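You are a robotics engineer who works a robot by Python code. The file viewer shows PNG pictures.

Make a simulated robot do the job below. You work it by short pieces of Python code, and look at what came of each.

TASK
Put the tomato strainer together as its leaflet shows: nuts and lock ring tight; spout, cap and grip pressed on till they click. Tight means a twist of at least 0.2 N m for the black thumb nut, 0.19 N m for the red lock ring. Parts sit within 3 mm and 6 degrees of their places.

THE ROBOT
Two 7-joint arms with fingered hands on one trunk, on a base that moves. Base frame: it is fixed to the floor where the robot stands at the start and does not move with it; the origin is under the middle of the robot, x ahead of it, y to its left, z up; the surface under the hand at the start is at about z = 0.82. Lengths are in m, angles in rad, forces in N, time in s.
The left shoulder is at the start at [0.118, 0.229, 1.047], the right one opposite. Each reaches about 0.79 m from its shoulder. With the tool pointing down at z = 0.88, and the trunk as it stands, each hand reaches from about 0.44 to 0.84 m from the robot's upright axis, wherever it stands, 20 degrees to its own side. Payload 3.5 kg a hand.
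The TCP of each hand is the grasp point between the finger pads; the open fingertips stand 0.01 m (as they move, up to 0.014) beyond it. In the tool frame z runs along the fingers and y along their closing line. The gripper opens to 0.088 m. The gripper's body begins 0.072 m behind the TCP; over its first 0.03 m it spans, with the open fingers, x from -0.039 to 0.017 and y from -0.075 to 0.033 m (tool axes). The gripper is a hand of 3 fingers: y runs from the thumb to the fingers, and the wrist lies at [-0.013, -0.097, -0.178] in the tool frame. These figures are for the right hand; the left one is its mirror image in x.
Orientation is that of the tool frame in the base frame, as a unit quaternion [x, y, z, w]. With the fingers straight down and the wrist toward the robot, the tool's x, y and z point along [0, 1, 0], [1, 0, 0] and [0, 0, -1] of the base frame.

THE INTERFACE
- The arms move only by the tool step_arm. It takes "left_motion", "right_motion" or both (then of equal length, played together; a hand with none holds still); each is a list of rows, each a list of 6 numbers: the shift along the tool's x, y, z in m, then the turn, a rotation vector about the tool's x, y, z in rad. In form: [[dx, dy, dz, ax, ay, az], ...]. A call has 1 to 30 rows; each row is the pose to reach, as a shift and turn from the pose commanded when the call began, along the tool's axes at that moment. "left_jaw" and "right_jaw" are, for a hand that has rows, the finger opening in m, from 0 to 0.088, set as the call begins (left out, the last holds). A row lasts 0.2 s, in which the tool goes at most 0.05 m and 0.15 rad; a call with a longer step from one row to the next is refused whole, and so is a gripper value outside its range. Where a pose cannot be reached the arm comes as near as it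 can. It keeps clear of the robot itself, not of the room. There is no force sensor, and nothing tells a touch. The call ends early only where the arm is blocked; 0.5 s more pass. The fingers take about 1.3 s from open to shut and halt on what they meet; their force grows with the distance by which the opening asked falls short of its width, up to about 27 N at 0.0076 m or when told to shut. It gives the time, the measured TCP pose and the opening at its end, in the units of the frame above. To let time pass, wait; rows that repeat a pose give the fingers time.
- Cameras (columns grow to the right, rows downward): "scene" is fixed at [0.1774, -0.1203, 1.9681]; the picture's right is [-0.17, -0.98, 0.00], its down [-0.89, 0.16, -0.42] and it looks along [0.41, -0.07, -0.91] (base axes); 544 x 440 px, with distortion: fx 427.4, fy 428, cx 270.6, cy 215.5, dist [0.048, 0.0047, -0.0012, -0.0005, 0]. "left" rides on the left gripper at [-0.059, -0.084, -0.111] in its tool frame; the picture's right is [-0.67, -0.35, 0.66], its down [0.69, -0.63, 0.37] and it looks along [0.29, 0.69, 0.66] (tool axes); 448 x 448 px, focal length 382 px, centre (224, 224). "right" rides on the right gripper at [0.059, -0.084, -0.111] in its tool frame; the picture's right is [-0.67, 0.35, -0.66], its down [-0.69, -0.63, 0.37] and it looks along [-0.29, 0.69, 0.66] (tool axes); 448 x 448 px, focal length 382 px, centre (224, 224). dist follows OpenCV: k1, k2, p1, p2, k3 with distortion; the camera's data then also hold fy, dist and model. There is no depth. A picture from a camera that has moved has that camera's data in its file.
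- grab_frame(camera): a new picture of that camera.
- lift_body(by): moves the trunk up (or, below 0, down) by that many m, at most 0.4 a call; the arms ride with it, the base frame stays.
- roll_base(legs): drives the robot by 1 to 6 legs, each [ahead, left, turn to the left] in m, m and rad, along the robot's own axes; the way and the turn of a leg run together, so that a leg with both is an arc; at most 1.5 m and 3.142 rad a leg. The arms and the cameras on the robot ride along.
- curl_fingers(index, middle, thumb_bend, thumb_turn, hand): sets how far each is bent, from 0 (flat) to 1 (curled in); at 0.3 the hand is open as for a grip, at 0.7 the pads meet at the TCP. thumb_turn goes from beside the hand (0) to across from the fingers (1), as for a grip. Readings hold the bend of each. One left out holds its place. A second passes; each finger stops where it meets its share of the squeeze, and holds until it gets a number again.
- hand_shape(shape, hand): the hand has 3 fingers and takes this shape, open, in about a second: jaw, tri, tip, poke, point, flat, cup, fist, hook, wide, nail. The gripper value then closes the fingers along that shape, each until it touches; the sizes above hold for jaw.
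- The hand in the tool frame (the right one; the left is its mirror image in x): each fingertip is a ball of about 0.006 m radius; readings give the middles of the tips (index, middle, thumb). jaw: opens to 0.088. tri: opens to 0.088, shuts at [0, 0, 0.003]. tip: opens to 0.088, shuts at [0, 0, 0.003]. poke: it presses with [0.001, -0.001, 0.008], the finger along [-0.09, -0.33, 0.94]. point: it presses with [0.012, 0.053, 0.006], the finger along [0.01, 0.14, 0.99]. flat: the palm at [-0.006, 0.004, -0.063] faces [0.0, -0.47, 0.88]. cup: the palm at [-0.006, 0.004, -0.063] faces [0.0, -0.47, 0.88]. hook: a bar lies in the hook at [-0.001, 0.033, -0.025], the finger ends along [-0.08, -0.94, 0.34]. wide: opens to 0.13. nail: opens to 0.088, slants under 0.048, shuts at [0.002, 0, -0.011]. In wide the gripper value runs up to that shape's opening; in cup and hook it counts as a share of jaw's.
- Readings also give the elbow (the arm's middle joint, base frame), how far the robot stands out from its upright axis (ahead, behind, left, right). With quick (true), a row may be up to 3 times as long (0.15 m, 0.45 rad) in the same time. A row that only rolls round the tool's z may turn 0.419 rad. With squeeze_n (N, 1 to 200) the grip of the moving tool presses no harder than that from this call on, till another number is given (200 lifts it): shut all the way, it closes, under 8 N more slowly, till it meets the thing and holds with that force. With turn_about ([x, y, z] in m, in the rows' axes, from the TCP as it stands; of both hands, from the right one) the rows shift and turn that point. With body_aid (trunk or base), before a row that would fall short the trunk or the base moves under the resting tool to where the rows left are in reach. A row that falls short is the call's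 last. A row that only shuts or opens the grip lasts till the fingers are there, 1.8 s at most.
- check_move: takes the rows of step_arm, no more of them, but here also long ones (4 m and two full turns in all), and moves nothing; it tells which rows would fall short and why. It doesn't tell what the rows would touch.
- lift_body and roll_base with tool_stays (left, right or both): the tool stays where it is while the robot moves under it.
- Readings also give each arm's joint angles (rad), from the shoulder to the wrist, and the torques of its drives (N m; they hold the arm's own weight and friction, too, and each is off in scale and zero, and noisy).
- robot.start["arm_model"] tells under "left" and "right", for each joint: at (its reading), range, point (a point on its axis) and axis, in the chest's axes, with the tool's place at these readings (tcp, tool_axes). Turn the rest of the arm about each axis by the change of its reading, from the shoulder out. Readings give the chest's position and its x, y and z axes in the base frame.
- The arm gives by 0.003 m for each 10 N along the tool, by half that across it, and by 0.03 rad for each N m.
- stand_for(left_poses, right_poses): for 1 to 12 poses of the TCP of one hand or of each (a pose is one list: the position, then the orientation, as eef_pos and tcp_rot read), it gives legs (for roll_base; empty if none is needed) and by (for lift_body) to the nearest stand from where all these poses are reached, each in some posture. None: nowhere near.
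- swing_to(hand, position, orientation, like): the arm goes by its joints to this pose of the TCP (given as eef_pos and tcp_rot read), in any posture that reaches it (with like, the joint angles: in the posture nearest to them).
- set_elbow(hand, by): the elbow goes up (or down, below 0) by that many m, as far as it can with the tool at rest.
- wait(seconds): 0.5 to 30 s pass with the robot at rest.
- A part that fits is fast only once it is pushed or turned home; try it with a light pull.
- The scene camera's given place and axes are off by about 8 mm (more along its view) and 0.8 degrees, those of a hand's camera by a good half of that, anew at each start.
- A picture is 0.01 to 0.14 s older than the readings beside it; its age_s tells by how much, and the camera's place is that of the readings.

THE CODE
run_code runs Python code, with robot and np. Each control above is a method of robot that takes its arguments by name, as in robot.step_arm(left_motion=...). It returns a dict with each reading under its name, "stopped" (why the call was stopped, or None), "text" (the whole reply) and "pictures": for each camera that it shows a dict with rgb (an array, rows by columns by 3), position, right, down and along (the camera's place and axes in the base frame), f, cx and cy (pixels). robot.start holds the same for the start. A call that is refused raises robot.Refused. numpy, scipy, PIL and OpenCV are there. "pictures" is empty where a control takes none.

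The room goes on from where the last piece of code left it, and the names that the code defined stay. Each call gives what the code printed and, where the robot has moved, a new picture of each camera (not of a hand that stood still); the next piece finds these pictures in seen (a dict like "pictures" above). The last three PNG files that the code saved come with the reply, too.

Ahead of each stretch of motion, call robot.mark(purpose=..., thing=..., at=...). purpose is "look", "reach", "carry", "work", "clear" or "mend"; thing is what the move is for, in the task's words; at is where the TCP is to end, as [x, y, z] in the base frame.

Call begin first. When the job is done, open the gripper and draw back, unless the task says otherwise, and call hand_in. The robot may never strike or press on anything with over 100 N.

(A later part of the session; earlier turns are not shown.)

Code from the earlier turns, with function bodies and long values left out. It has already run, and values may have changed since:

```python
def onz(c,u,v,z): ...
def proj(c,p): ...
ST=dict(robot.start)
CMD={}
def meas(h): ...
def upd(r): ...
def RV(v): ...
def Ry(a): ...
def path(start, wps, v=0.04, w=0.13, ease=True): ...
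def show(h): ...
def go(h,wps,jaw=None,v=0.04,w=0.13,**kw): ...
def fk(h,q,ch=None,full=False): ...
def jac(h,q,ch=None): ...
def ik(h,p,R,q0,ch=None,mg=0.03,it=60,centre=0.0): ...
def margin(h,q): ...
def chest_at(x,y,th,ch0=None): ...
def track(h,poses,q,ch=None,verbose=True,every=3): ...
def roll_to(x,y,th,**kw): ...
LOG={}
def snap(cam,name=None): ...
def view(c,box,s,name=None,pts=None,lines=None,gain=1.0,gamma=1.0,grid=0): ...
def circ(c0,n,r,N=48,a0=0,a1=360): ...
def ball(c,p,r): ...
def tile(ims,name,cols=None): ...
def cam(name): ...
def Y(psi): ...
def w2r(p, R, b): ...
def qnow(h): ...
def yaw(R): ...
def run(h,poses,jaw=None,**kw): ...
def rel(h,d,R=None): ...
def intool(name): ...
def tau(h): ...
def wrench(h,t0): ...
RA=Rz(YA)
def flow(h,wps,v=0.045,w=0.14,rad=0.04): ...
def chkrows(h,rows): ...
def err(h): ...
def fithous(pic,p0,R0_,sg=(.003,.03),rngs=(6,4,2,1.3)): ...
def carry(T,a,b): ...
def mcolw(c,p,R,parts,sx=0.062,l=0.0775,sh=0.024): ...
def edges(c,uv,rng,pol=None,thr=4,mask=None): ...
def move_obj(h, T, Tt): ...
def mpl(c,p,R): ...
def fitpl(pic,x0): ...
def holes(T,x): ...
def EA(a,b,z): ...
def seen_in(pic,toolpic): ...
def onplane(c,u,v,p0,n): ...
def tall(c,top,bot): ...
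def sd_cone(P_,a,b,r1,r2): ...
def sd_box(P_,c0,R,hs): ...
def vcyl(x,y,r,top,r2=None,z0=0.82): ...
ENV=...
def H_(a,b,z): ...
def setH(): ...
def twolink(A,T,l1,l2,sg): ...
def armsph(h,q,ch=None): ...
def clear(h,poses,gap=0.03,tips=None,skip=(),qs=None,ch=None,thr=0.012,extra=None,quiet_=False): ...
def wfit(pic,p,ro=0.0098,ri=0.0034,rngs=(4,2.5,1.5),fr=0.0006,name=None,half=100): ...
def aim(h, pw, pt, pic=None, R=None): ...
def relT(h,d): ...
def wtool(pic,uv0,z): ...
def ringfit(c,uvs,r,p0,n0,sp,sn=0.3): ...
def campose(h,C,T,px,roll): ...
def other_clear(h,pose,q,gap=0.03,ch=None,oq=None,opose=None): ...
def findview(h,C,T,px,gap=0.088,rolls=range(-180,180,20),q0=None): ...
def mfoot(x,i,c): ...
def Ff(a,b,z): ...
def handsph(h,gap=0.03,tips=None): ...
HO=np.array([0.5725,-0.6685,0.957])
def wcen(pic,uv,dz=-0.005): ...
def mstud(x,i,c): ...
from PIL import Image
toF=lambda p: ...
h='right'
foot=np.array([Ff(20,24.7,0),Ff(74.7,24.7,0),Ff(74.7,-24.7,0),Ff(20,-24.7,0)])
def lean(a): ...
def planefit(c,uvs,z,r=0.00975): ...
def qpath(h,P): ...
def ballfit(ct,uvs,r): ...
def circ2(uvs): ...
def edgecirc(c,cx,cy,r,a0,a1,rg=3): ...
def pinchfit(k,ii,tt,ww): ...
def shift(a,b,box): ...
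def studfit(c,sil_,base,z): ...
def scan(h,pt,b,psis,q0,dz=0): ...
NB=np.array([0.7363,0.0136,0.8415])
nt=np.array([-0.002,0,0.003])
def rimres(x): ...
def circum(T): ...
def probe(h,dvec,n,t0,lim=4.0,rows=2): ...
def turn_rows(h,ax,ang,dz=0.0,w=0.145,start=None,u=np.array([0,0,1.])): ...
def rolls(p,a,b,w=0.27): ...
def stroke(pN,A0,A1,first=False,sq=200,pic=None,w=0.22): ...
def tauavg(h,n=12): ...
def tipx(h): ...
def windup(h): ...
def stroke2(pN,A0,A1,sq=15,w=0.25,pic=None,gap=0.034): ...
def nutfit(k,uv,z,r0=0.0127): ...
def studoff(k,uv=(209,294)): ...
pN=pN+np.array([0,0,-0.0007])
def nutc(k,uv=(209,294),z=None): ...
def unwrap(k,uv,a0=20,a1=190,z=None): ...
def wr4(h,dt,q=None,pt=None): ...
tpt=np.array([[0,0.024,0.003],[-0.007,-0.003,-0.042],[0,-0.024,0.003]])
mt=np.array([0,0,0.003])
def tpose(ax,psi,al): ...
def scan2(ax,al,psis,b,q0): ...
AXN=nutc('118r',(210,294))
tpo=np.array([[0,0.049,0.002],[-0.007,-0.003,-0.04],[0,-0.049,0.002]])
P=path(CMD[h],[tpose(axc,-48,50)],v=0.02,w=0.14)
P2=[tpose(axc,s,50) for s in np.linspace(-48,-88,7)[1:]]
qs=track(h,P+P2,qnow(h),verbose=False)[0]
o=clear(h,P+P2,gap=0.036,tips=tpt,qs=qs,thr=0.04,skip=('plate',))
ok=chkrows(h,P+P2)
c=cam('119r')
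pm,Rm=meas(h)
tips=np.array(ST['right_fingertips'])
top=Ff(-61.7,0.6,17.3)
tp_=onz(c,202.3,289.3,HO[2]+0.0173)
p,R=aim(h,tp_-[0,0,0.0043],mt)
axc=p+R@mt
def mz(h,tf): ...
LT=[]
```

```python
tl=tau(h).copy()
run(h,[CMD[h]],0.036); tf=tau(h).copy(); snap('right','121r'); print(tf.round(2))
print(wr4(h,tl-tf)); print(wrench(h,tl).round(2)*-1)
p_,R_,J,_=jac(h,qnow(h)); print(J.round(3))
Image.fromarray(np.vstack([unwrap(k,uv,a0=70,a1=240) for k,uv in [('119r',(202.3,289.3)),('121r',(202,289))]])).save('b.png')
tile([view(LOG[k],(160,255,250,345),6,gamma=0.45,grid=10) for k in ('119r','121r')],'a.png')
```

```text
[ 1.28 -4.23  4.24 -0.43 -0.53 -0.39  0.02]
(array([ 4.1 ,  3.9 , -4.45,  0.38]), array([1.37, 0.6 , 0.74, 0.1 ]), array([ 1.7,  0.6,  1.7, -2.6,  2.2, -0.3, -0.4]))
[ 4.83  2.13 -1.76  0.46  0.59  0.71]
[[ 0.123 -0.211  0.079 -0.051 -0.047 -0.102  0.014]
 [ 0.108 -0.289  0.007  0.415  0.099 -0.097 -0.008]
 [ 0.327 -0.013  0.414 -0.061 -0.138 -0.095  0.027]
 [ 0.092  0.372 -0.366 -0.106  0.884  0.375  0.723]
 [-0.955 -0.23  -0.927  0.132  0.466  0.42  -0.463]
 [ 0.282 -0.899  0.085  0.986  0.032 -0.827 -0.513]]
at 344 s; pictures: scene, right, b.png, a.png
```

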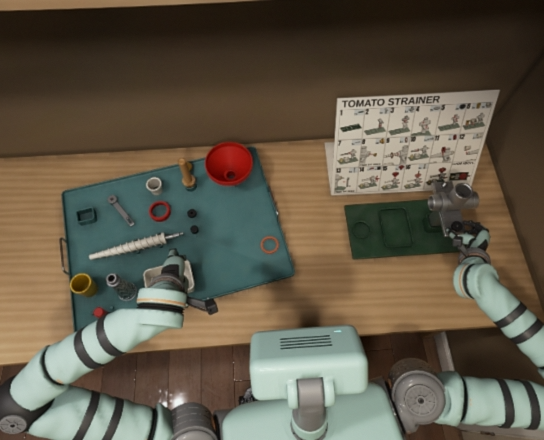

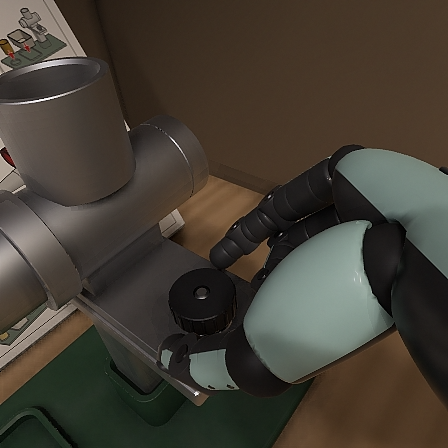

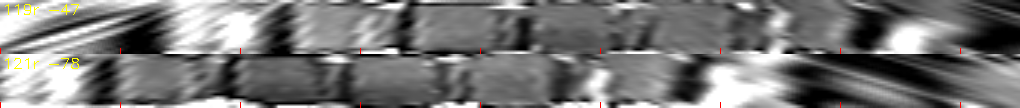

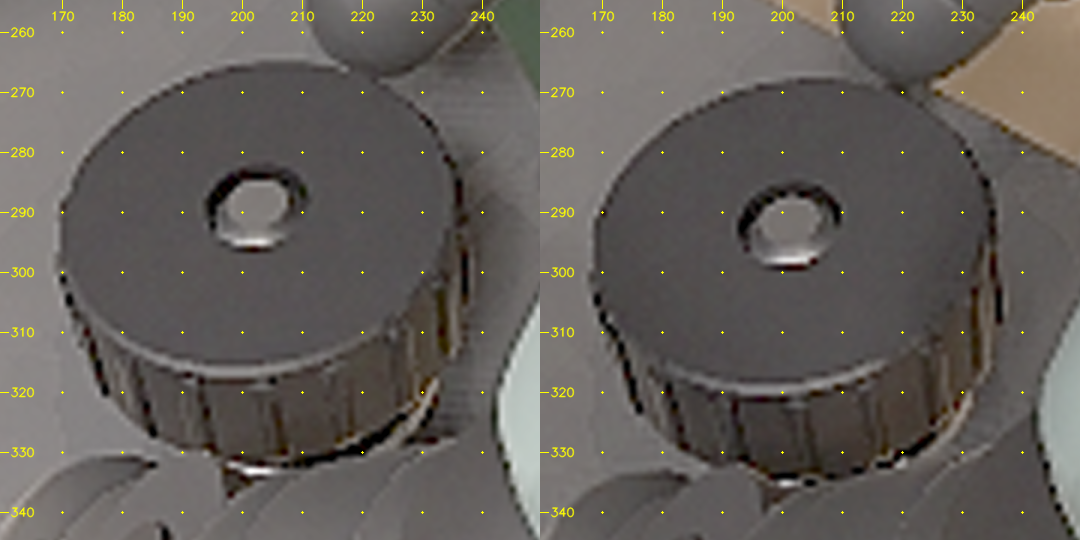

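```python
ENV['nutN']=('c',tuple(Ff(-62,0,2)),tuple(Ff(-62,0,17.5)),0.0135,0.0135)
qg=np.array([2.1,0.2,-1.7,0.8,-2.2,1.5,-2.15]); qf=np.array([2.25,1.5,-1.9,1.55,-2.5,2.0,-2.1])
lp=meas('left'); b0=np.array(ST['robot x, y, heading'])
def lpose_at(b):
    D=RV([0,0,b[2]-b0[2]]); return (D@(lp[0]-np.r_[b0[:2],0])+np.r_[b[:2],0],D@lp[1])
for b in [(0.09,-0.11,0.0),(0.09,-0.13,0.0),(0.09,-0.11,0.1)]:
    ch=chest_at(*b); print(b)
    for psi in (-45,-30,-15):
        R=Y(psi); p=NB+[0,0,-0.004]-R@nt; q_,e=ik(h,p,R,qg,ch,centre=0.05,it=80)
        print('  ',psi,q_.round(1),round(e,4),other_clear(h,(p,R),q_,ch=ch,opose=lpose_at(b)),end=' '); clear(h,[(p,R)],gap=0.038,qs=[q_],ch=ch,thr=0.02,skip=('tray','table','nutB'))
    print('   far yaw',scan(h,Ff(62,0,18),b,list(range(-170,11,10)),qf))
    for al in (-40,-50): print('   ',al,scan2(Ff(62,0,13),al,list(range(-95,-19,15)),b,qf))
for psi in (-30,-40,-50,-60,-75,-90,-110,-120,-130,-140):
    R=Y(psi); print(psi,end=' '); clear(h,[(Ff(62,0,17.5),R)],gap=0.034,thr=0.02,skip=('plate',))
```

```text
(0.09, -0.11, 0.0)
   -45 [ 2.2 -0.3 -2.3  0.1 -1.6  1.8 -2.1] 0.0216 (np.float64(0.046), 'fore', 'indextip') clear: all > 20 mm ((np.float64(23.5), 'cap', 0, 'thumbtip'))
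   -30 [ 2.1 -0.1 -1.8  0.5 -2.2  1.7 -2. ] 0.0 (np.float64(0.061), 'fore', 'indextip') clear: [(16.7, 'cap', 0, 'thumbtip')]
   -15 [ 2.2  0.1 -1.7  0.8 -2.2  1.5 -2. ] 0.0 (np.float64(0.073), 'fore', 'indextip') clear: [(11.0, 'cap', 0, 'thumbtip')]
   far yaw (-150, -30)
    -40 -95:X11lea -80:27col -65:22col -50:17col -35:9col -20:0col
    -50 -95:X-6lea -80:X20lea -65:22col -50:18col -35:11col -20:1col
(0.09, -0.13, 0.0)
   -45 [ 2.2 -0.4 -2.4  0.1 -1.5  1.8 -2.1] 0.0358 (np.float64(0.035), 'fore', 'indextip') clear: all > 20 mm ((np.float64(23.5), 'cap', 0, 'thumbtip'))
   -30 [ 2.2 -0.2 -1.9  0.3 -2.   1.6 -2.1] 0.0064 (np.float64(0.05), 'fore', 'indextip') clear: [(16.7, 'cap', 0, 'thumbtip')]
   -15 [ 2.1 -0.  -1.7  0.7 -2.2  1.5 -2.1] 0.0 (np.float64(0.063), 'fore', 'indextip') clear: [(11.0, 'cap', 0, 'thumbtip')]
   far yaw (-150, -30)
    -40 -95:X11lea -80:27col -65:22col -50:17col -35:9col -20:0col
    -50 -95:X-6lea -80:X20lea -65:22col -50:18col -35:11col -20:1col
(0.09, -0.11, 0.1)
   -45 [ 2.1 -0.  -1.9  0.5 -2.2  1.9 -1.9] 0.0 (np.float64(0.095), 'fore', 'indextip') clear: all > 20 mm ((np.float64(23.5), 'cap', 0, 'thumbtip'))
   -30 [ 2.2  0.2 -1.8  0.9 -2.2  1.7 -1.9] 0.0 (np.float64(0.102), 'fore', 'indextip') clear: [(16.7, 'cap', 0, 'thumbtip')]
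   -15 [ 2.2  0.3 -1.8  1.1 -2.2  1.5 -1.9] 0.0 (np.float64(0.111), 'fore', 'indextip') clear: [(11.0, 'cap', 0, 'thumbtip')]
   far yaw (-160, -30)
    -40 -95:X11lea -80:27col -65:22col -50:17col -35:9col -20:X0col
    -50 -95:X-6lea -80:X20lea -65:22col -50:18col -35:11col -20:X1col
-30 clear: [(-0.2, 'inlet', 0, 'thumb'), (5.3, 'barrel', 0, 'thumbtip'), (8.5, 'collar', 0, 'thumbtip')]
-40 clear: [(5.5, 'inlet', 0, 'thumb'), (7.4, 'collar', 0, 'thumbtip'), (8.0, 'barrel', 0, 'thumbtip')]
-50 clear: [(8.5, 'collar', 0, 'thumbtip'), (11.5, 'barrel', 0, 'thumbtip'), (11.8, 'inlet', 0, 'thumb')]
-60 clear: [(11.7, 'collar', 0, 'thumbtip'), (12.4, 'inlet', 0, 'palm'), (15.6, 'barrel', 0, 'thumbtip')]
-75 clear: [(13.6, 'inlet', 0, 'palm'), (18.7, 'collar', 0, 'thumbtip')]
-90 clear: [(14.0, 'inlet', 0, 'palm')]
-110 clear: [(13.0, 'barrel', 0, 'middle'), (14.3, 'inlet', 0, 'palm')]
-120 clear: [(6.8, 'barrel', 0, 'middle'), (11.6, 'inlet', 0, 'palm')]
-130 clear: [(1.5, 'barrel', 0, 'middle'), (8.5, 'inlet', 0, 'middle'), (19.9, 'neck', 0, 'middletip')]
-140 clear: [(-2.7, 'barrel', 0, 'middle'), (3.6, 'inlet', 0, 'middle'), (17.0, 'neck', 0, 'middletip')]
at 344 s; pictures: none, as the robot has not moved
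```

```python
C_=(0.09,-0.11,0.1)
Rg=Y(-35); pg=NB+[0,0,-0.0042]-Rg@mt
hov=(pg+[-0.03,-0.02,0.17],Y(-38)); ph,Rh=w2r(*hov,C_); print(ph,yaw(Rh))
wps=[(CMD[h][0]+CMD[h][1]@np.array([0,0,-0.03])+[0,0,0.012],CMD[h][1]),(np.array([0.50,-0.52,1.05]),Y(-68)@Ry(25)),(np.array([0.58,-0.3,1.04]),Y(-50)),(ph,Rh)]
P=flow(h,wps,v=0.047,rad=0.05); qs,es=track(h,P,qnow(h),verbose=False); print(len(P),es.max(),qs[-1].round(1))
o=clear(h,P,gap=0.036,tips=tpt,qs=qs,thr=0.03,skip=('plate',)); ok=chkrows(h,P); print(min(other_clear(h,P[i],qs[i]) for i in range(len(P))))
robot.mark(purpose='reach',thing='thumb nut',at=pg.tolist())
if ok and o[0][0]>3:
    run(h,P,0.04); roll_to(*C_)
    P=flow(h,[(pg+[0,0,0.08],Rg),(pg+[0,0,0.025],Rg)],v=0.04,rad=0.04); qs=qpath(h,P); o=clear(h,P,gap=0.04,tips=tpt,qs=qs,thr=0.03)
    if o[0][0]>5 and chkrows(h,P): run(h,P)
show(h); snap('right','122r'); c=cam('122r'); pm,Rm=meas(h); print(ST['right_fingertips'])
view(c,(120,230,260,370),7,'a.png',gamma=0.5,grid=10,lines=[proj(c,circ(NB,[0,0,1],0.0128))]);
```

```text
[ 0.6603 -0.1449  1.0103] -43.78687373082132
14 5.616397560970858e-05 [ 2.5  0.3 -1.9  0.9 -2.   2.  -2.1]
clear: [(14.9, 'nutN', 0, 'indextip')]
right 14 rows: every row is in reach
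(np.float64(0.078), 'fore', 'index')
base [0.089, -0.1068, 0.096] stands [0.663, 0.262, 0.532, 0.302] t 349.2
clear: [(16.8, 'nutB', 4, 'thumbtip'), (25.1, 'cap', 4, 'thumbtip')]
right 5 rows: every row is in reach
right t 351.1 pos [0.7373 0.0133 0.8654] err [ 1.  -0.3  0.1] rot err [-0.1545  0.0487  0.2823] gap 0.0392 
   q [2.103, 0.18, -1.611, 0.833, -2.456, 1.904, -1.951] tau [12.35, 7.32, 2.87, -1.07, -0.49, -0.19, 0.02]
[[0.0005, 0.0254, 0.0036], [-0.0066, -0.0031, -0.0397], [-0.0003, -0.0267, 0.0022]]
at 351 s; pictures: scene, right, left, a.png
```

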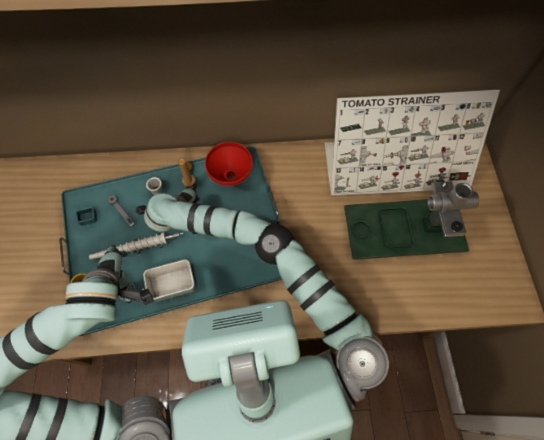

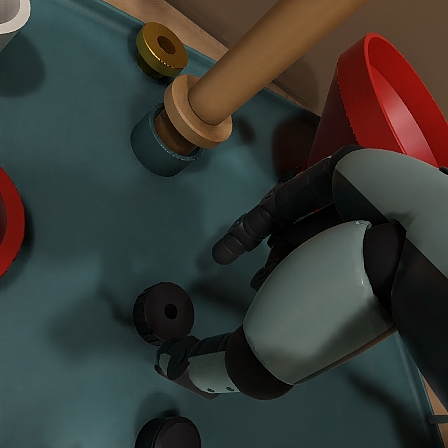

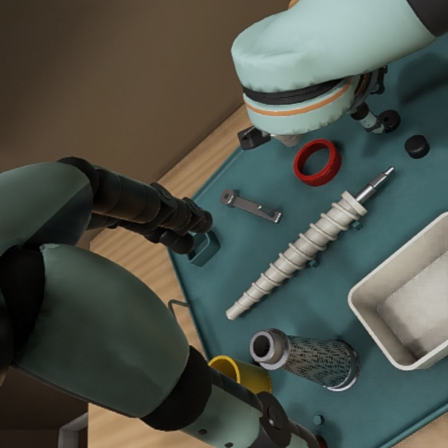

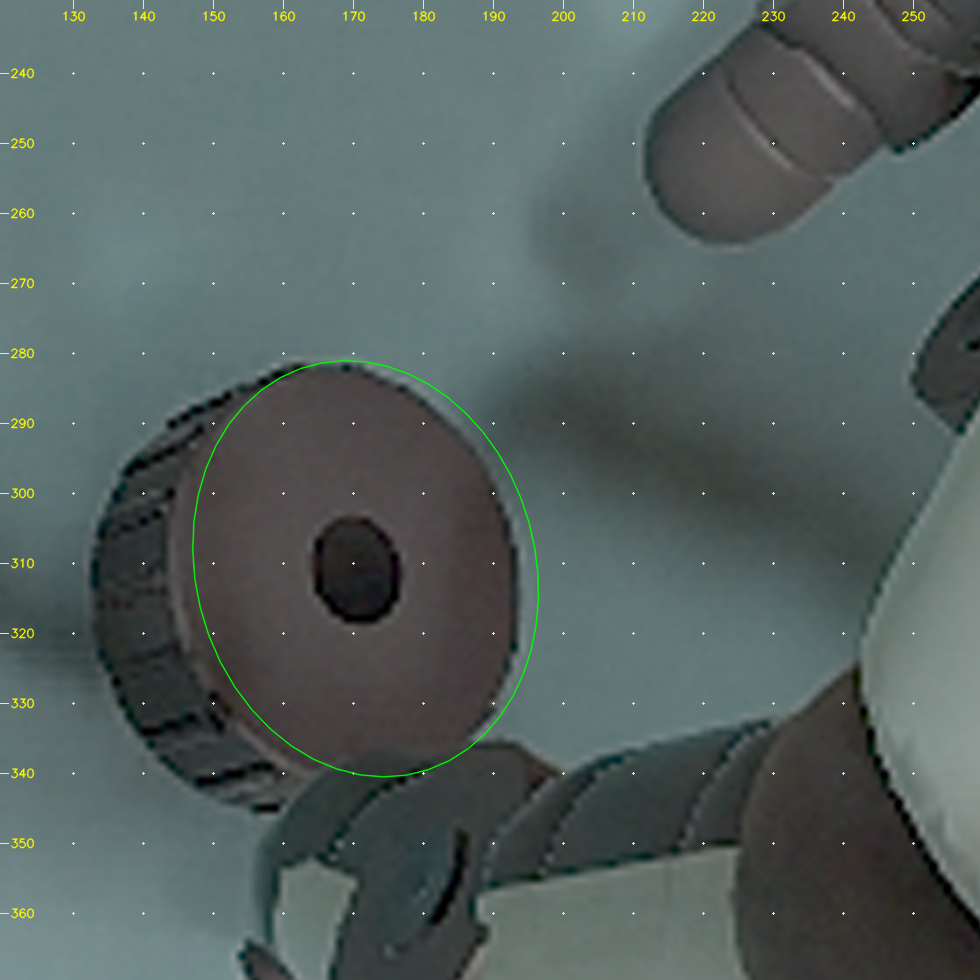

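```python
snap('left','122l'); snap('scene','122s')
NBv=onz(c,170.5,311,0.841); print(NBv)
p,R=aim(h,NBv-[0,0,0.0042],mt)
go(h,[(p+[0,0,0.01],R),(p,R)],v=0.01); t0=tau(h).copy()
snap('right','123r'); c=cam('123r'); pm,Rm=meas(h)
n_=nutc('123r',(211,293),0.841); ntool=Rm.T@(n_-pm); print(proj(c,n_),ntool*1e3)
view(c,(165,235,265,335),8,'a.png',gamma=0.5,grid=10,lines=[proj(c,circ(n_,[0,0,1],0.0128))]);
```

```text
[0.7359 0.0145 0.841 ]
right t 352.3 pos [0.7354 0.0129 0.8399] err [ 0.5149 -1.9359  0.2   ] rot err [-0.1545  0.0487  0.2823] gap 0.0392 
   q [2.061, 0.164, -1.621, 0.836, -2.466, 1.871, -1.906] tau [12.52, 6.78, 2.8, -1.06, -0.53, -0.14, 0.12]
[208.7113 293.5515] [ 0.5052 -0.3249 -1.1016]
at 352 s; pictures: scene, right, a.png
```

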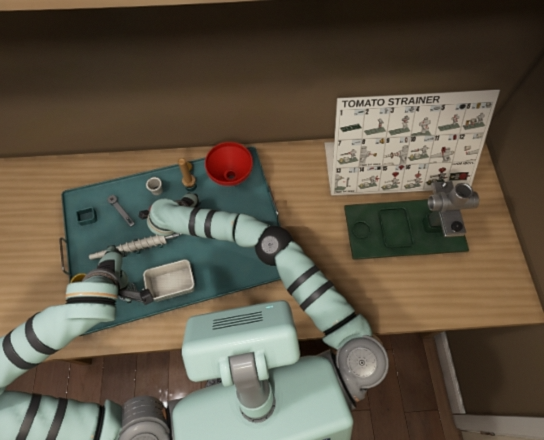

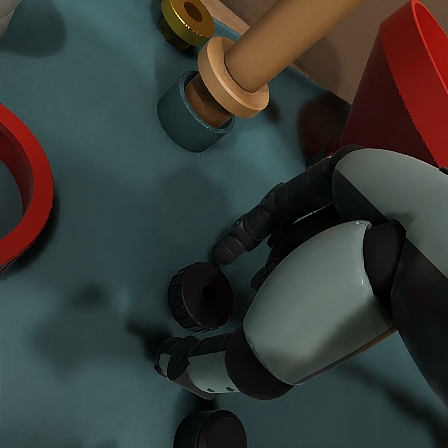

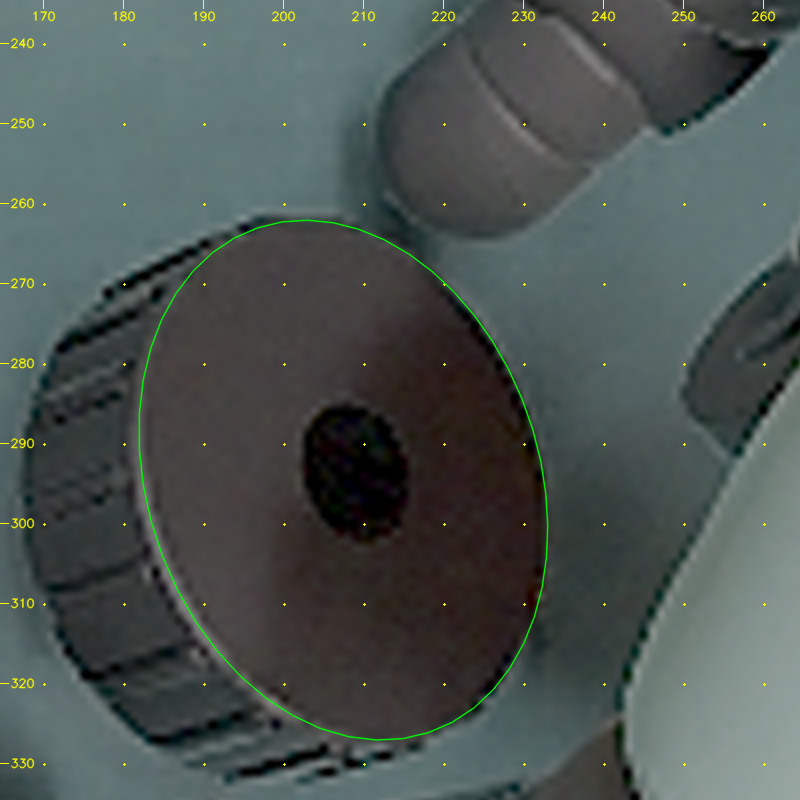

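```python
d=CMD[h][1]@np.array([0.0003,0,0]); d[2]=0
run(h,[rel(h,d)]*2,0.0,squeeze_n=8); print(ST['right_finger_gap'],tipx(h)); snap('right','124r')
zb=0.8399-0.8255; nb=np.array([0.0002,-0.0002,zb]); Rs=Y(-46)
ps=Ff(62,0,17.5+9)-Rs@nb
held=(np.array([[0,0,0.003],[0,0,0.008]]),np.array([0.0135,0.007]))
wps=[(CMD[h][0]+[0,0,0.03],Rg),(CMD[h][0]+[-0.03,-0.04,0.15],Rg),(np.array([0.66,-0.35,1.03]),Y(-42)),(ps+EA(0.004,0.09,0.04),Rs),(ps+EA(0.003,0.0,0.018),Rs),(ps,Rs)]
P=flow(h,wps,v=0.045,rad=0.04); P=[rel(h,[0,0,0.006])]+P[:-1]+[(ps+EA(0.001,0,0.006),Rs),P[-1]]
tps=np.array(ST['right_fingertips']); del ENV['nutB']
qs=qpath(h,P); o=clear(h,P,gap=0.02,tips=tps,qs=qs,thr=0.025,extra=held,skip=('tray','table')); print(len(P),qs[-1].round(2))
robot.mark(purpose='carry',thing='thumb nut',at=ps.tolist())
if ST['right_finger_gap']>0.014 and o[0][0]>7 and chkrows(h,P): run(h,P)
show(h); snap('right','125r'); c=cam('125r'); pm,Rm=meas(h); tips=np.array(ST['right_fingertips']); print(tips)
L=[(proj(c,foot),2),(proj(c,circ(Ff(62,0,2),[0,0,1],0.00975)),2),(proj(c,circ(Ff(62,0,17.5),[0,0,1],0.003)),2)]
view(c,(110,250,260,380),7,'a.png',gamma=0.5,grid=10,lines=L)
tile([view(LOG[k],(160,255,245,325),6,gamma=0.4,grid=10) for k in ('124r','125r')],'b.png')
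```

```text
0.0172 [[0.5, 13.1], [-6.8, -3.0], [-0.3, -18.8]]
clear: [(9.7, 'inlet', 21, 'thumb'), (18.6, 'barrel', 21, 'thumbtip'), (18.6, 'collar', 21, 'thumbtip'), (19.8, 'cap', 0, 'thumbtip'), (24.4, 'plate', 21, 'held')]
22 [ 1.86  2.04 -1.41  1.6  -2.25  1.59 -2.69]
right 22 rows: every row is in reach
right t 359.8 pos [ 0.635  -0.6774  0.9981] err [ 0.8734 -1.8675  0.2   ] rot err [ 0.0429 -0.1063  0.3052] gap 0.0172 
   q [2.278, 2.035, -1.777, 1.588, -2.337, 1.639, -2.735] tau [3.75, -4.25, 5.42, -0.48, -0.39, -0.31, 0.05]
[[ 0.0005  0.0131  0.0034]
 [-0.0067 -0.0013 -0.0487]
 [-0.0004 -0.0181  0.0027]]
at 360 s; pictures: scene, right, a.png, b.png
```

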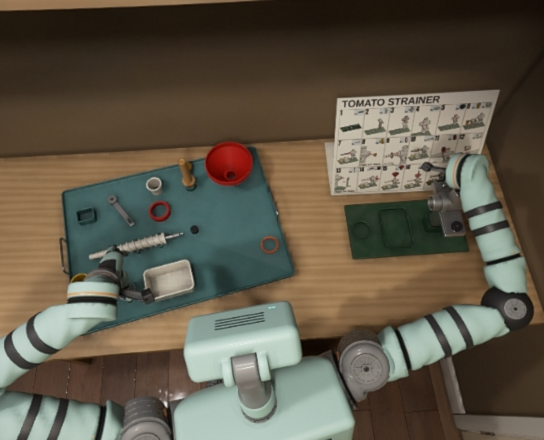

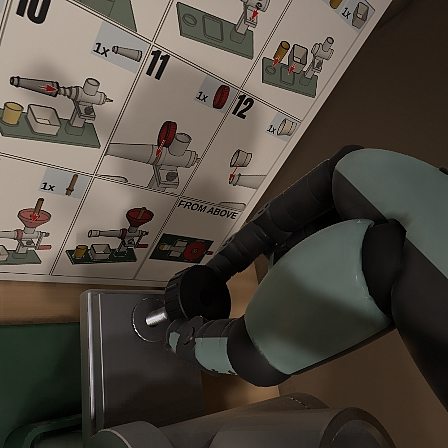

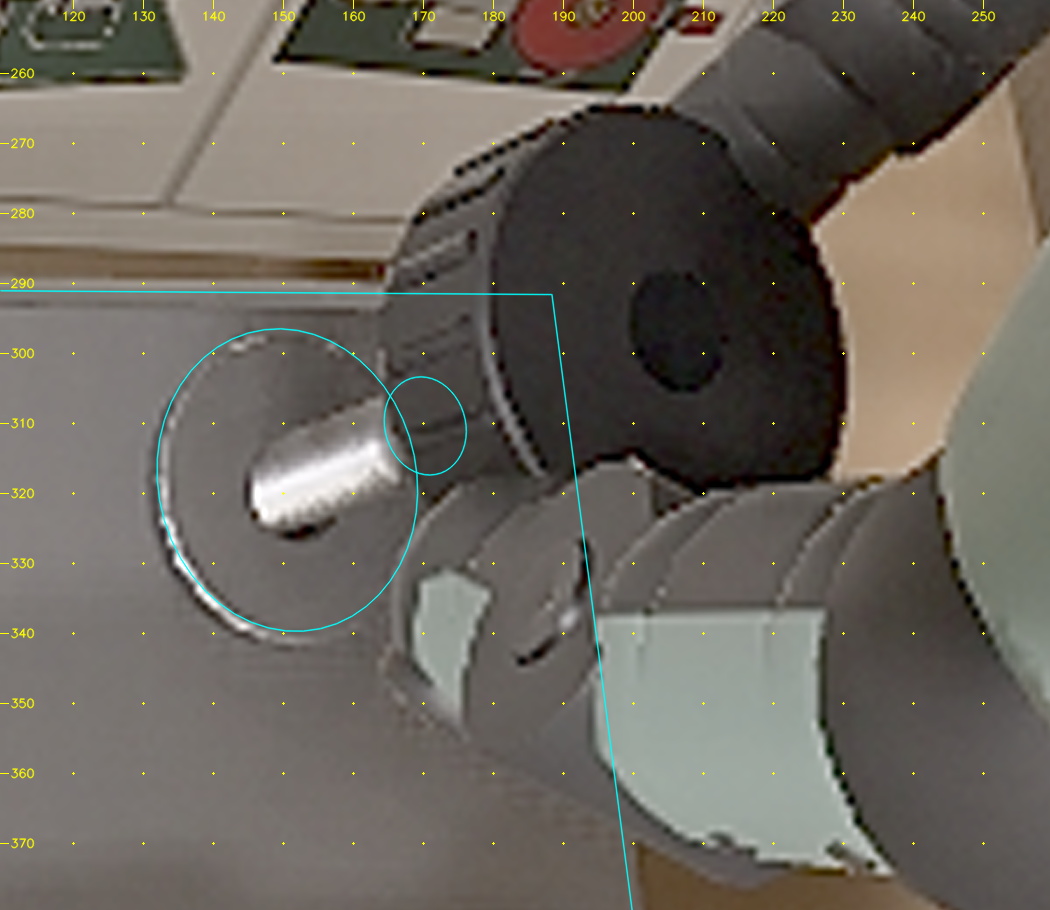

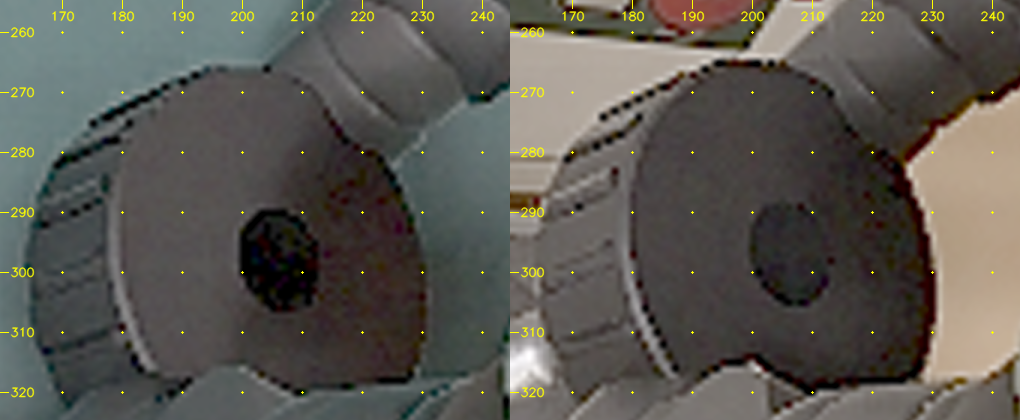

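```python
ct=intool('125r'); n_=onplane(ct,206.3,297,np.array([0,0,-0.0011]),np.array([0,0,1.])); print(n_*1e3); nw=pm+Rm@n_
S=studfit(c,[(151,311.3),(160,307.2),(164,320),(156,324)],[(145.3,319),(146,323),(148.5,325)],HO[2]+0.002)
print(toF(nw)); d=S-nw; d[2]=0; print(d*1e3)
if np.linalg.norm(d)<0.003:
    run(h,[rel(h,d+[0,0,-0.004]),rel(h,d+[0,0,-0.008])]); t0=tau(h).copy()
    run(h,[rel(h,[0,0,-0.002]),rel(h,[0,0,-0.004])]); w=wrench(h,t0); print(w.round(1),toF(CMD[h][0]))
    snap('right','126r')
    tile([view(LOG[k],(140,255,245,345),5,gamma=0.4,grid=10) for k in ('125r','126r')],'a.png'); print(shift('125r','126r',(176,268,228,312)))
```

```text
[ 0.7857 -2.3063 -1.1   ]
stud [61.66  0.29  2.  ] [-0.07  0.11 -0.32  0.15 -0.26  0.18  0.13]
[61.8137  0.028  42.1997]
[-0.1289  0.2742  0.    ]
[ 4.  -0.3 -0.3  0.1  0.5 -0.1] [61.8679 -0.0231 28.9   ]
(array([-0.06,  0.21]), 0.987)
at 361 s; pictures: scene, right, a.png
```

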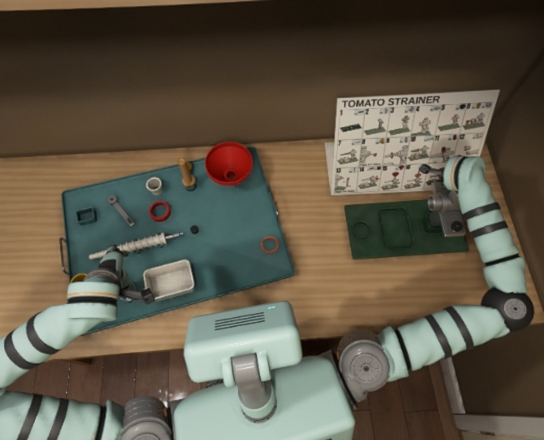

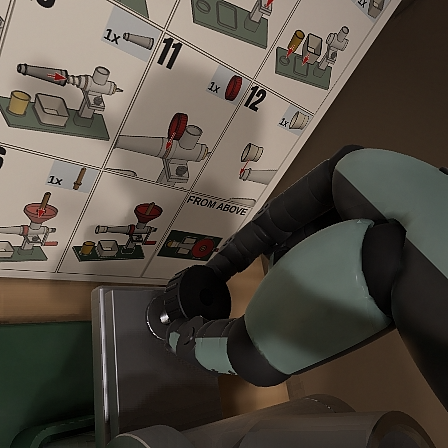

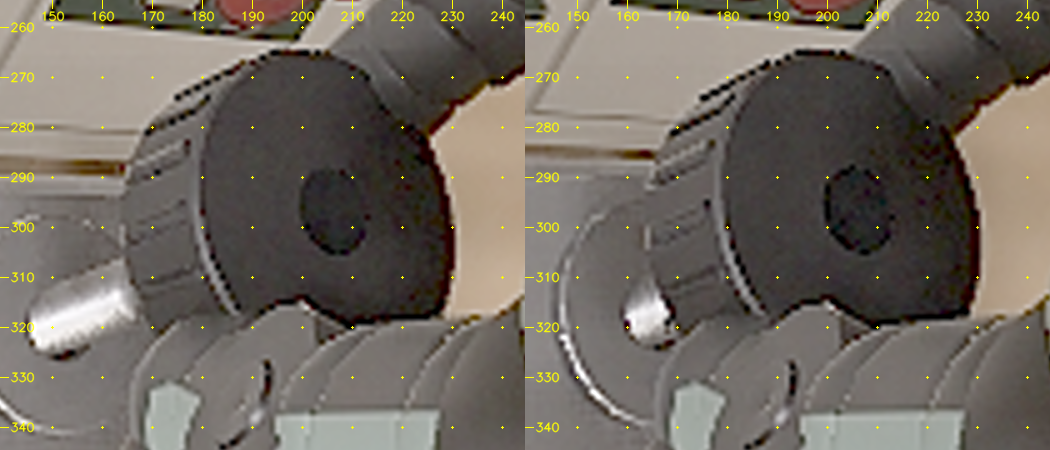

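```python
run(h,[rel(h,[0,0,-0.004]),rel(h,[0,0,-0.008]),rel(h,[0,0,-0.0105])]); print(wrench(h,t0).round(1)); show(h); snap('right','127r'); print(shift('126r','127r',(176,268,228,312)))
pc,Rc=CMD[h]; AX=pc+Rc@np.array([0.0007,-0.0023,0]); print(toF(AX))
P=turn_rows(h,AX,-80,dz=0.0); qs=qpath(h,P); o=clear(h,P,gap=0.018,tips=tps,qs=qs,thr=0.02,skip=('plate',))
robot.mark(purpose='work',thing='thumb nut',at=P[-1][0].tolist())
if o[0][0]>3 and chkrows(h,P): run(h,P,squeeze_n=12)
show(h); print(tipx(h)); snap('right','128r')
tile([view(LOG[k],(150,255,245,345),5.5,gamma=0.4,grid=10) for k in ('127r','128r')],'a.png')
```

```text
[ 0.6 -0.6  1.3 -0.   0.5 -0.2]
right t 362.2 pos [ 0.6361 -0.6771  0.9777] err [ 2.1023 -1.8416  2.3   ] rot err [ 0.0429 -0.1063  0.3052] gap 0.0171 
   q [2.243, 2.046, -1.81, 1.618, -2.311, 1.56, -2.663] tau [3.72, -4.47, 5.11, -0.03, -0.1, -0.64, 0.15]
(array([0.87, 0.92]), 0.972)
[60.5472  1.9858 18.4   ]
clear: [(6.9, 'inlet', 9, 'palm'), (11.5, 'collar', 0, 'thumbtip'), (14.3, 'barrel', 0, 'thumbtip')]
right 10 rows: every row is in reach
right t 364.7 pos [ 0.6328 -0.6771  0.9771] err [ 1.8147 -2.5331  1.7   ] rot err [-0.1444 -0.0736 -0.0001] gap 0.0161 
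   q [2.274, 1.585, -2.068, 1.134, -2.651, 2.475, -2.002] tau [7.68, -3.68, 3.62, -1.35, -0.49, -0.25, 0.08]
[[0.5, 13.1], [-6.7, -1.3], [2.2, -17.2]]
at 365 s; pictures: scene, right, a.png
```

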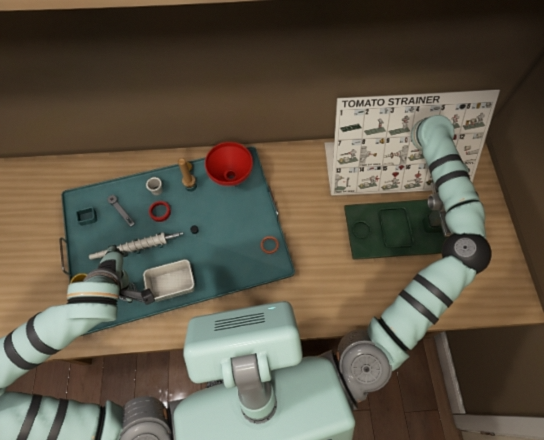

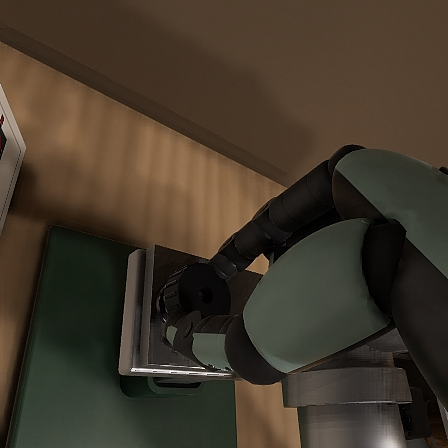

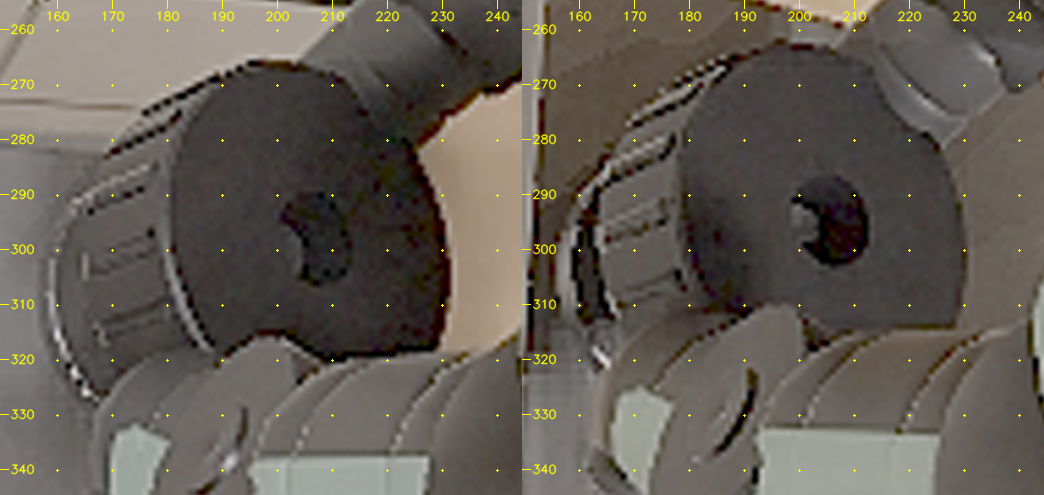

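```python
Rr=RV(RA[:,1]*np.radians(12))@Y(-88); it=np.array([0.0,0.036,0.003])
cen=Ff(60.2,2.1,18.0+0.0)
def cpose(ang,r,z,cen,R=Rr): return (np.r_[cen[:2],HO[2]+z]+r*np.array([np.cos(ang),np.sin(ang),0])-R@it,R)
a0=np.radians(-88)
tpc=np.array([[0,0.036,0.003],[-0.007,-0.003,-0.04],[0,-0.036,0.002]])
C0=[cpose(a0-k*2*np.pi/14,0.0162,z,cen) for k in range(14) for z in (0.018,0.014)]
clear(h,C0,gap=0.06,tips=tpc,thr=0.03,skip=('plate',))
tgt=cpose(a0,0.024,0.0175,cen)
P=[CMD[h]]+path(CMD[h],[tgt],v=0.01,w=0.14); print(len(P))
o=clear(h,P,gap=0.06,tips=tpc,qs=qpath(h,P),thr=0.03,skip=('plate',)); ok=chkrows(h,P+C0[::2])
if ok and o[0][0]>4: run(h,P,0.06,squeeze_n=200)
show(h); snap('right','129r'); c=cam('129r'); pm,Rm=meas(h); tips=np.array(ST['right_fingertips']); print(tips)
view(c,(150,215,260,325),8,'a.png',gamma=0.45,grid=10,lines=[proj(c,circ(Ff(61.7,0.3,21),[0,0,1],0.0128)),(ball(c,pm+Rm@tips[0],0.006),1)]);
```

```text
clear: [(10.8, 'barrel', 6, 'thumbtip'), (13.8, 'collar', 9, 'middletip'), (14.9, 'inlet', 7, 'palm'), (25.9, 'neck', 9, 'indextip')]
7
clear: [(6.9, 'inlet', 0, 'palm'), (11.5, 'barrel', 0, 'middle'), (23.3, 'neck', 0, 'indextip'), (24.8, 'collar', 6, 'thumbtip')]
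right 21 rows: every row is in reach
right t 368.2 pos [ 0.6337 -0.6634  0.9794] err [ 0.8157 -2.3462  0.8915] rot err [-0.2514 -0.2041 -0.0184] gap 0.06 
   q [2.423, 1.679, -2.145, 1.335, -2.587, 2.222, -2.41] tau [6.9, -4.57, 3.98, -0.94, -0.51, -0.15, 0.03]
[[ 0.0005  0.0357  0.003 ]
 [-0.0073 -0.0031 -0.0404]
 [ 0.0001 -0.0376  0.0027]]
at 368 s; pictures: scene, right, a.png
```

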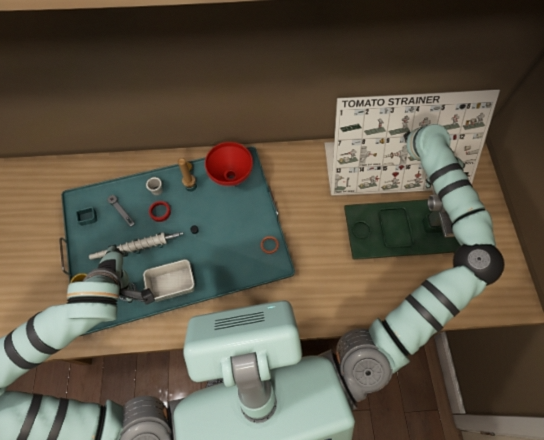

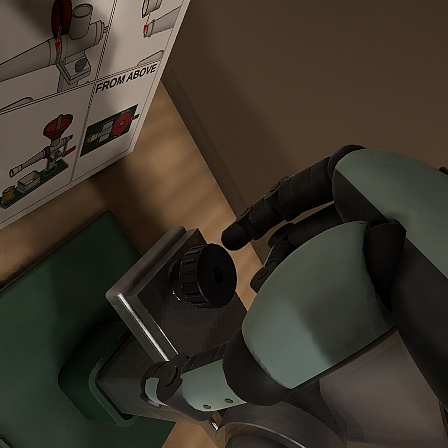

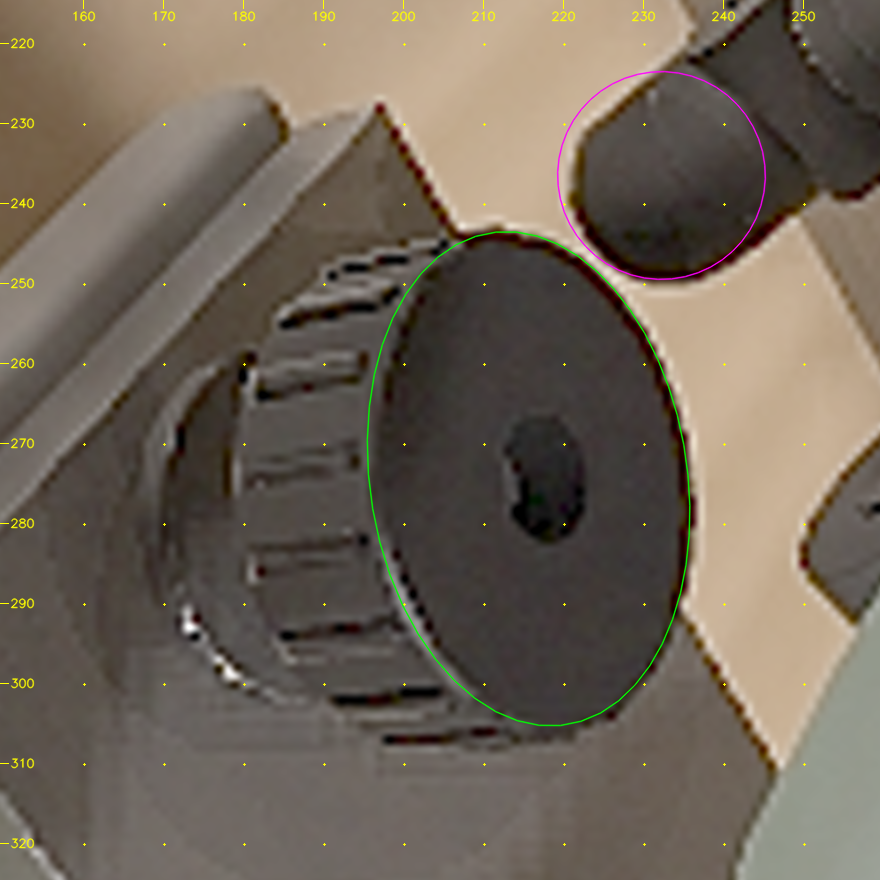

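```python
nw=onz(c,217.5,274.3,HO[2]+0.021); cen=nw+(CMD[h][0]-pm); print(toF(nw),toF(cen)); zoff=(CMD[h][0]-pm)[2]
cen=cen+Rr@np.array([-0.0003,-0.0005,0])*[1,1,0]
it=np.array([0.0,0.0358,0.003]); t0=tau(h).copy()
N=14; rr=0.0162
P=[cpose(a0-0.2,0.019,0.0175+zoff,cen)]+[cpose(a0-k*2*np.pi/N,rr,0.0175+zoff-0.001*k/N,cen) for k in range(1,N+1)]
run(h,P); show(h); print(wrench(h,t0).round(1),tipx(h))
snap('right','130r')
tile([view(LOG[k],(160,220,260,325),5.5,gamma=0.45,grid=10) for k in ('129r','130r')],'a.png')
```

```text
[61.2693  0.0721 21.    ] [60.203   2.3156 20.1085]
right t 372.4 pos [ 0.6333 -0.6559  0.9773] err [ 0.9644 -3.144   0.689 ] rot err [-0.1381 -0.0764 -0.0268] gap 0.061 
   q [2.416, 1.676, -2.133, 1.358, -2.597, 2.246, -2.403] tau [6.91, -5.02, 4.56, -0.77, -0.09, 0.17, -0.01]
[ 0.1 -1.6 -0.9 -0.2 -0.1  0.1] [[-0.1, 36.6], [-7.3, -3.1], [0.1, -37.6]]
at 372 s; pictures: scene, right, a.png
```

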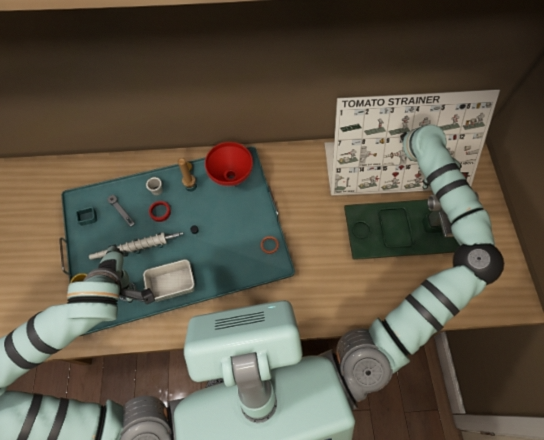

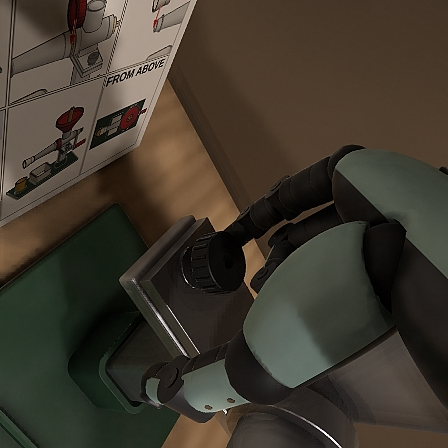

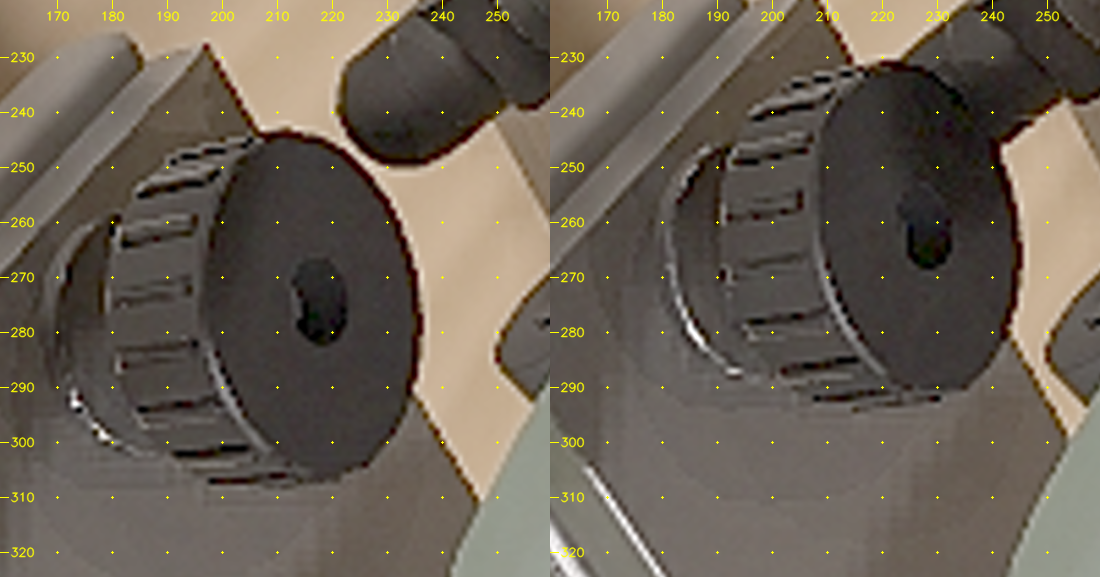

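```python
import inspect
print(list(LOG.keys())[-16:])
print(cen, zoff, a0, toF(cen), toF(meas(h)[0]), toF(CMD[h][0]))
ims=[]
for k in ['128r','129r','130r']:
    if k in LOG:
        c_=LOG[k]; u=proj(c_,Ff(61,1,18)); print(k,u,toF(c_['tool'][0]).round(1))
        ims.append(view(c_,(u[0]-55,u[1]-55,u[0]+55,u[1]+55),4,gamma=0.6))
tile(ims,'a.png',3)
Image.fromarray(LOG['130r']['rgb']).resize((896,896),Image.BICUBIC).save('b.png')
```

```text
['119r', '120ra', '120rb', '120rc', '121r', '122r', '122l', '122s', '123r', '124r', '125r', '126r', '127r', '128r', '129r', '130r']
[ 0.6323 -0.6723  0.9771] -0.0008915406261085224 -1.53588974175501 [59.8424  2.7674 20.1085] [59.0669 19.1442 20.3   ] [57.766  22.1645 19.611 ]
128r [213.6268 300.5532] [60.9 -2.  20.1]
129r [218.0751 276.1117] [60.3 11.7 22.4]
130r [226.7695 262.8209] [59.1 19.1 20.3]
at 372 s; pictures: a.png, b.png
```

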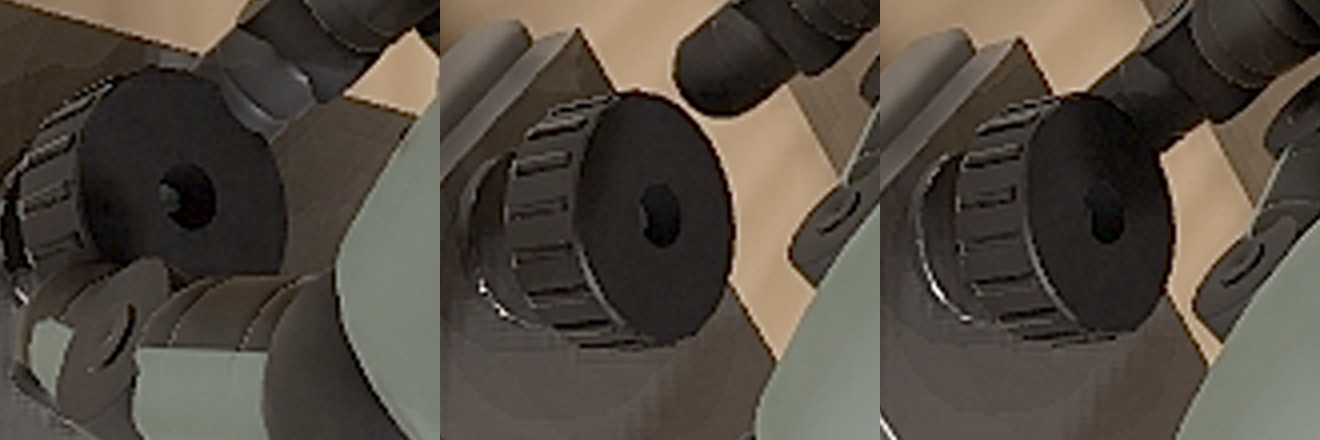

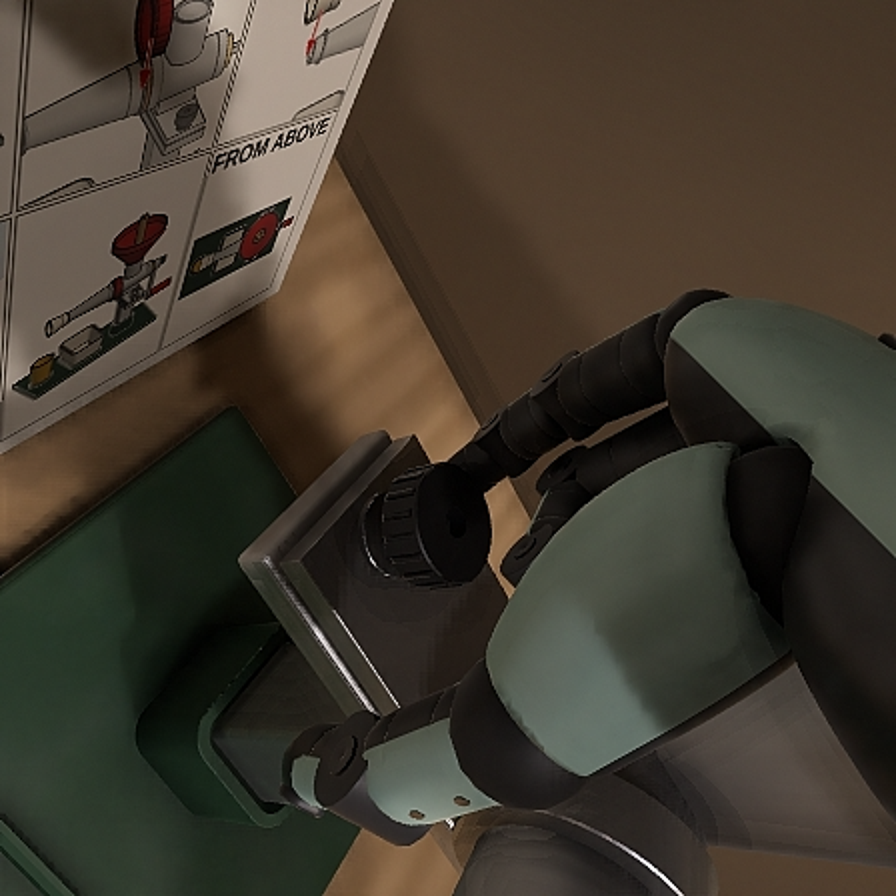

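```python
h='right'
robot.mark(purpose="work",thing="far thumb nut",at=[float(x) for x in CMD[h][0]])
P=[cpose(a0-k*2*np.pi/14,0.0162,0.0165+zoff-0.002*k/28,cen) for k in range(1,29)]
print(np.linalg.norm(P[0][0]-CMD[h][0]), P[-1][0]-CMD[h][0])
r=run(h,P); show(h)
snap('right','131r')
ims=[]
for k in ['129r','130r','131r']:
    c_=LOG[k]; u=proj(c_,Ff(61,1,15)); print(k,u,toF(c_['tool'][0]).round(1))
    ims.append(view(c_,(u[0]-55,u[1]-55,u[0]+55,u[1]+55),4,gamma=0.6))
tile(ims,'a.png',3)
```

```text
0.0072100320842695175 [ 0.     0.    -0.002]
right t 378.5 pos [ 0.6341 -0.654   0.9751] err [ 1.7644 -1.244   0.489 ] rot err [-0.1375 -0.2021 -0.0303] gap 0.0618 
   q [2.388, 1.681, -2.101, 1.365, -2.606, 2.25, -2.402] tau [6.46, -5.02, 4.4, -0.99, -0.14, 0.15, -0.01]
129r [212.6346 276.9871] [60.3 11.7 22.4]
130r [221.3926 263.7828] [59.1 19.1 20.3]
131r [227.6811 264.2862] [59.7 21.1 18.1]
at 379 s; pictures: scene, a.png
```

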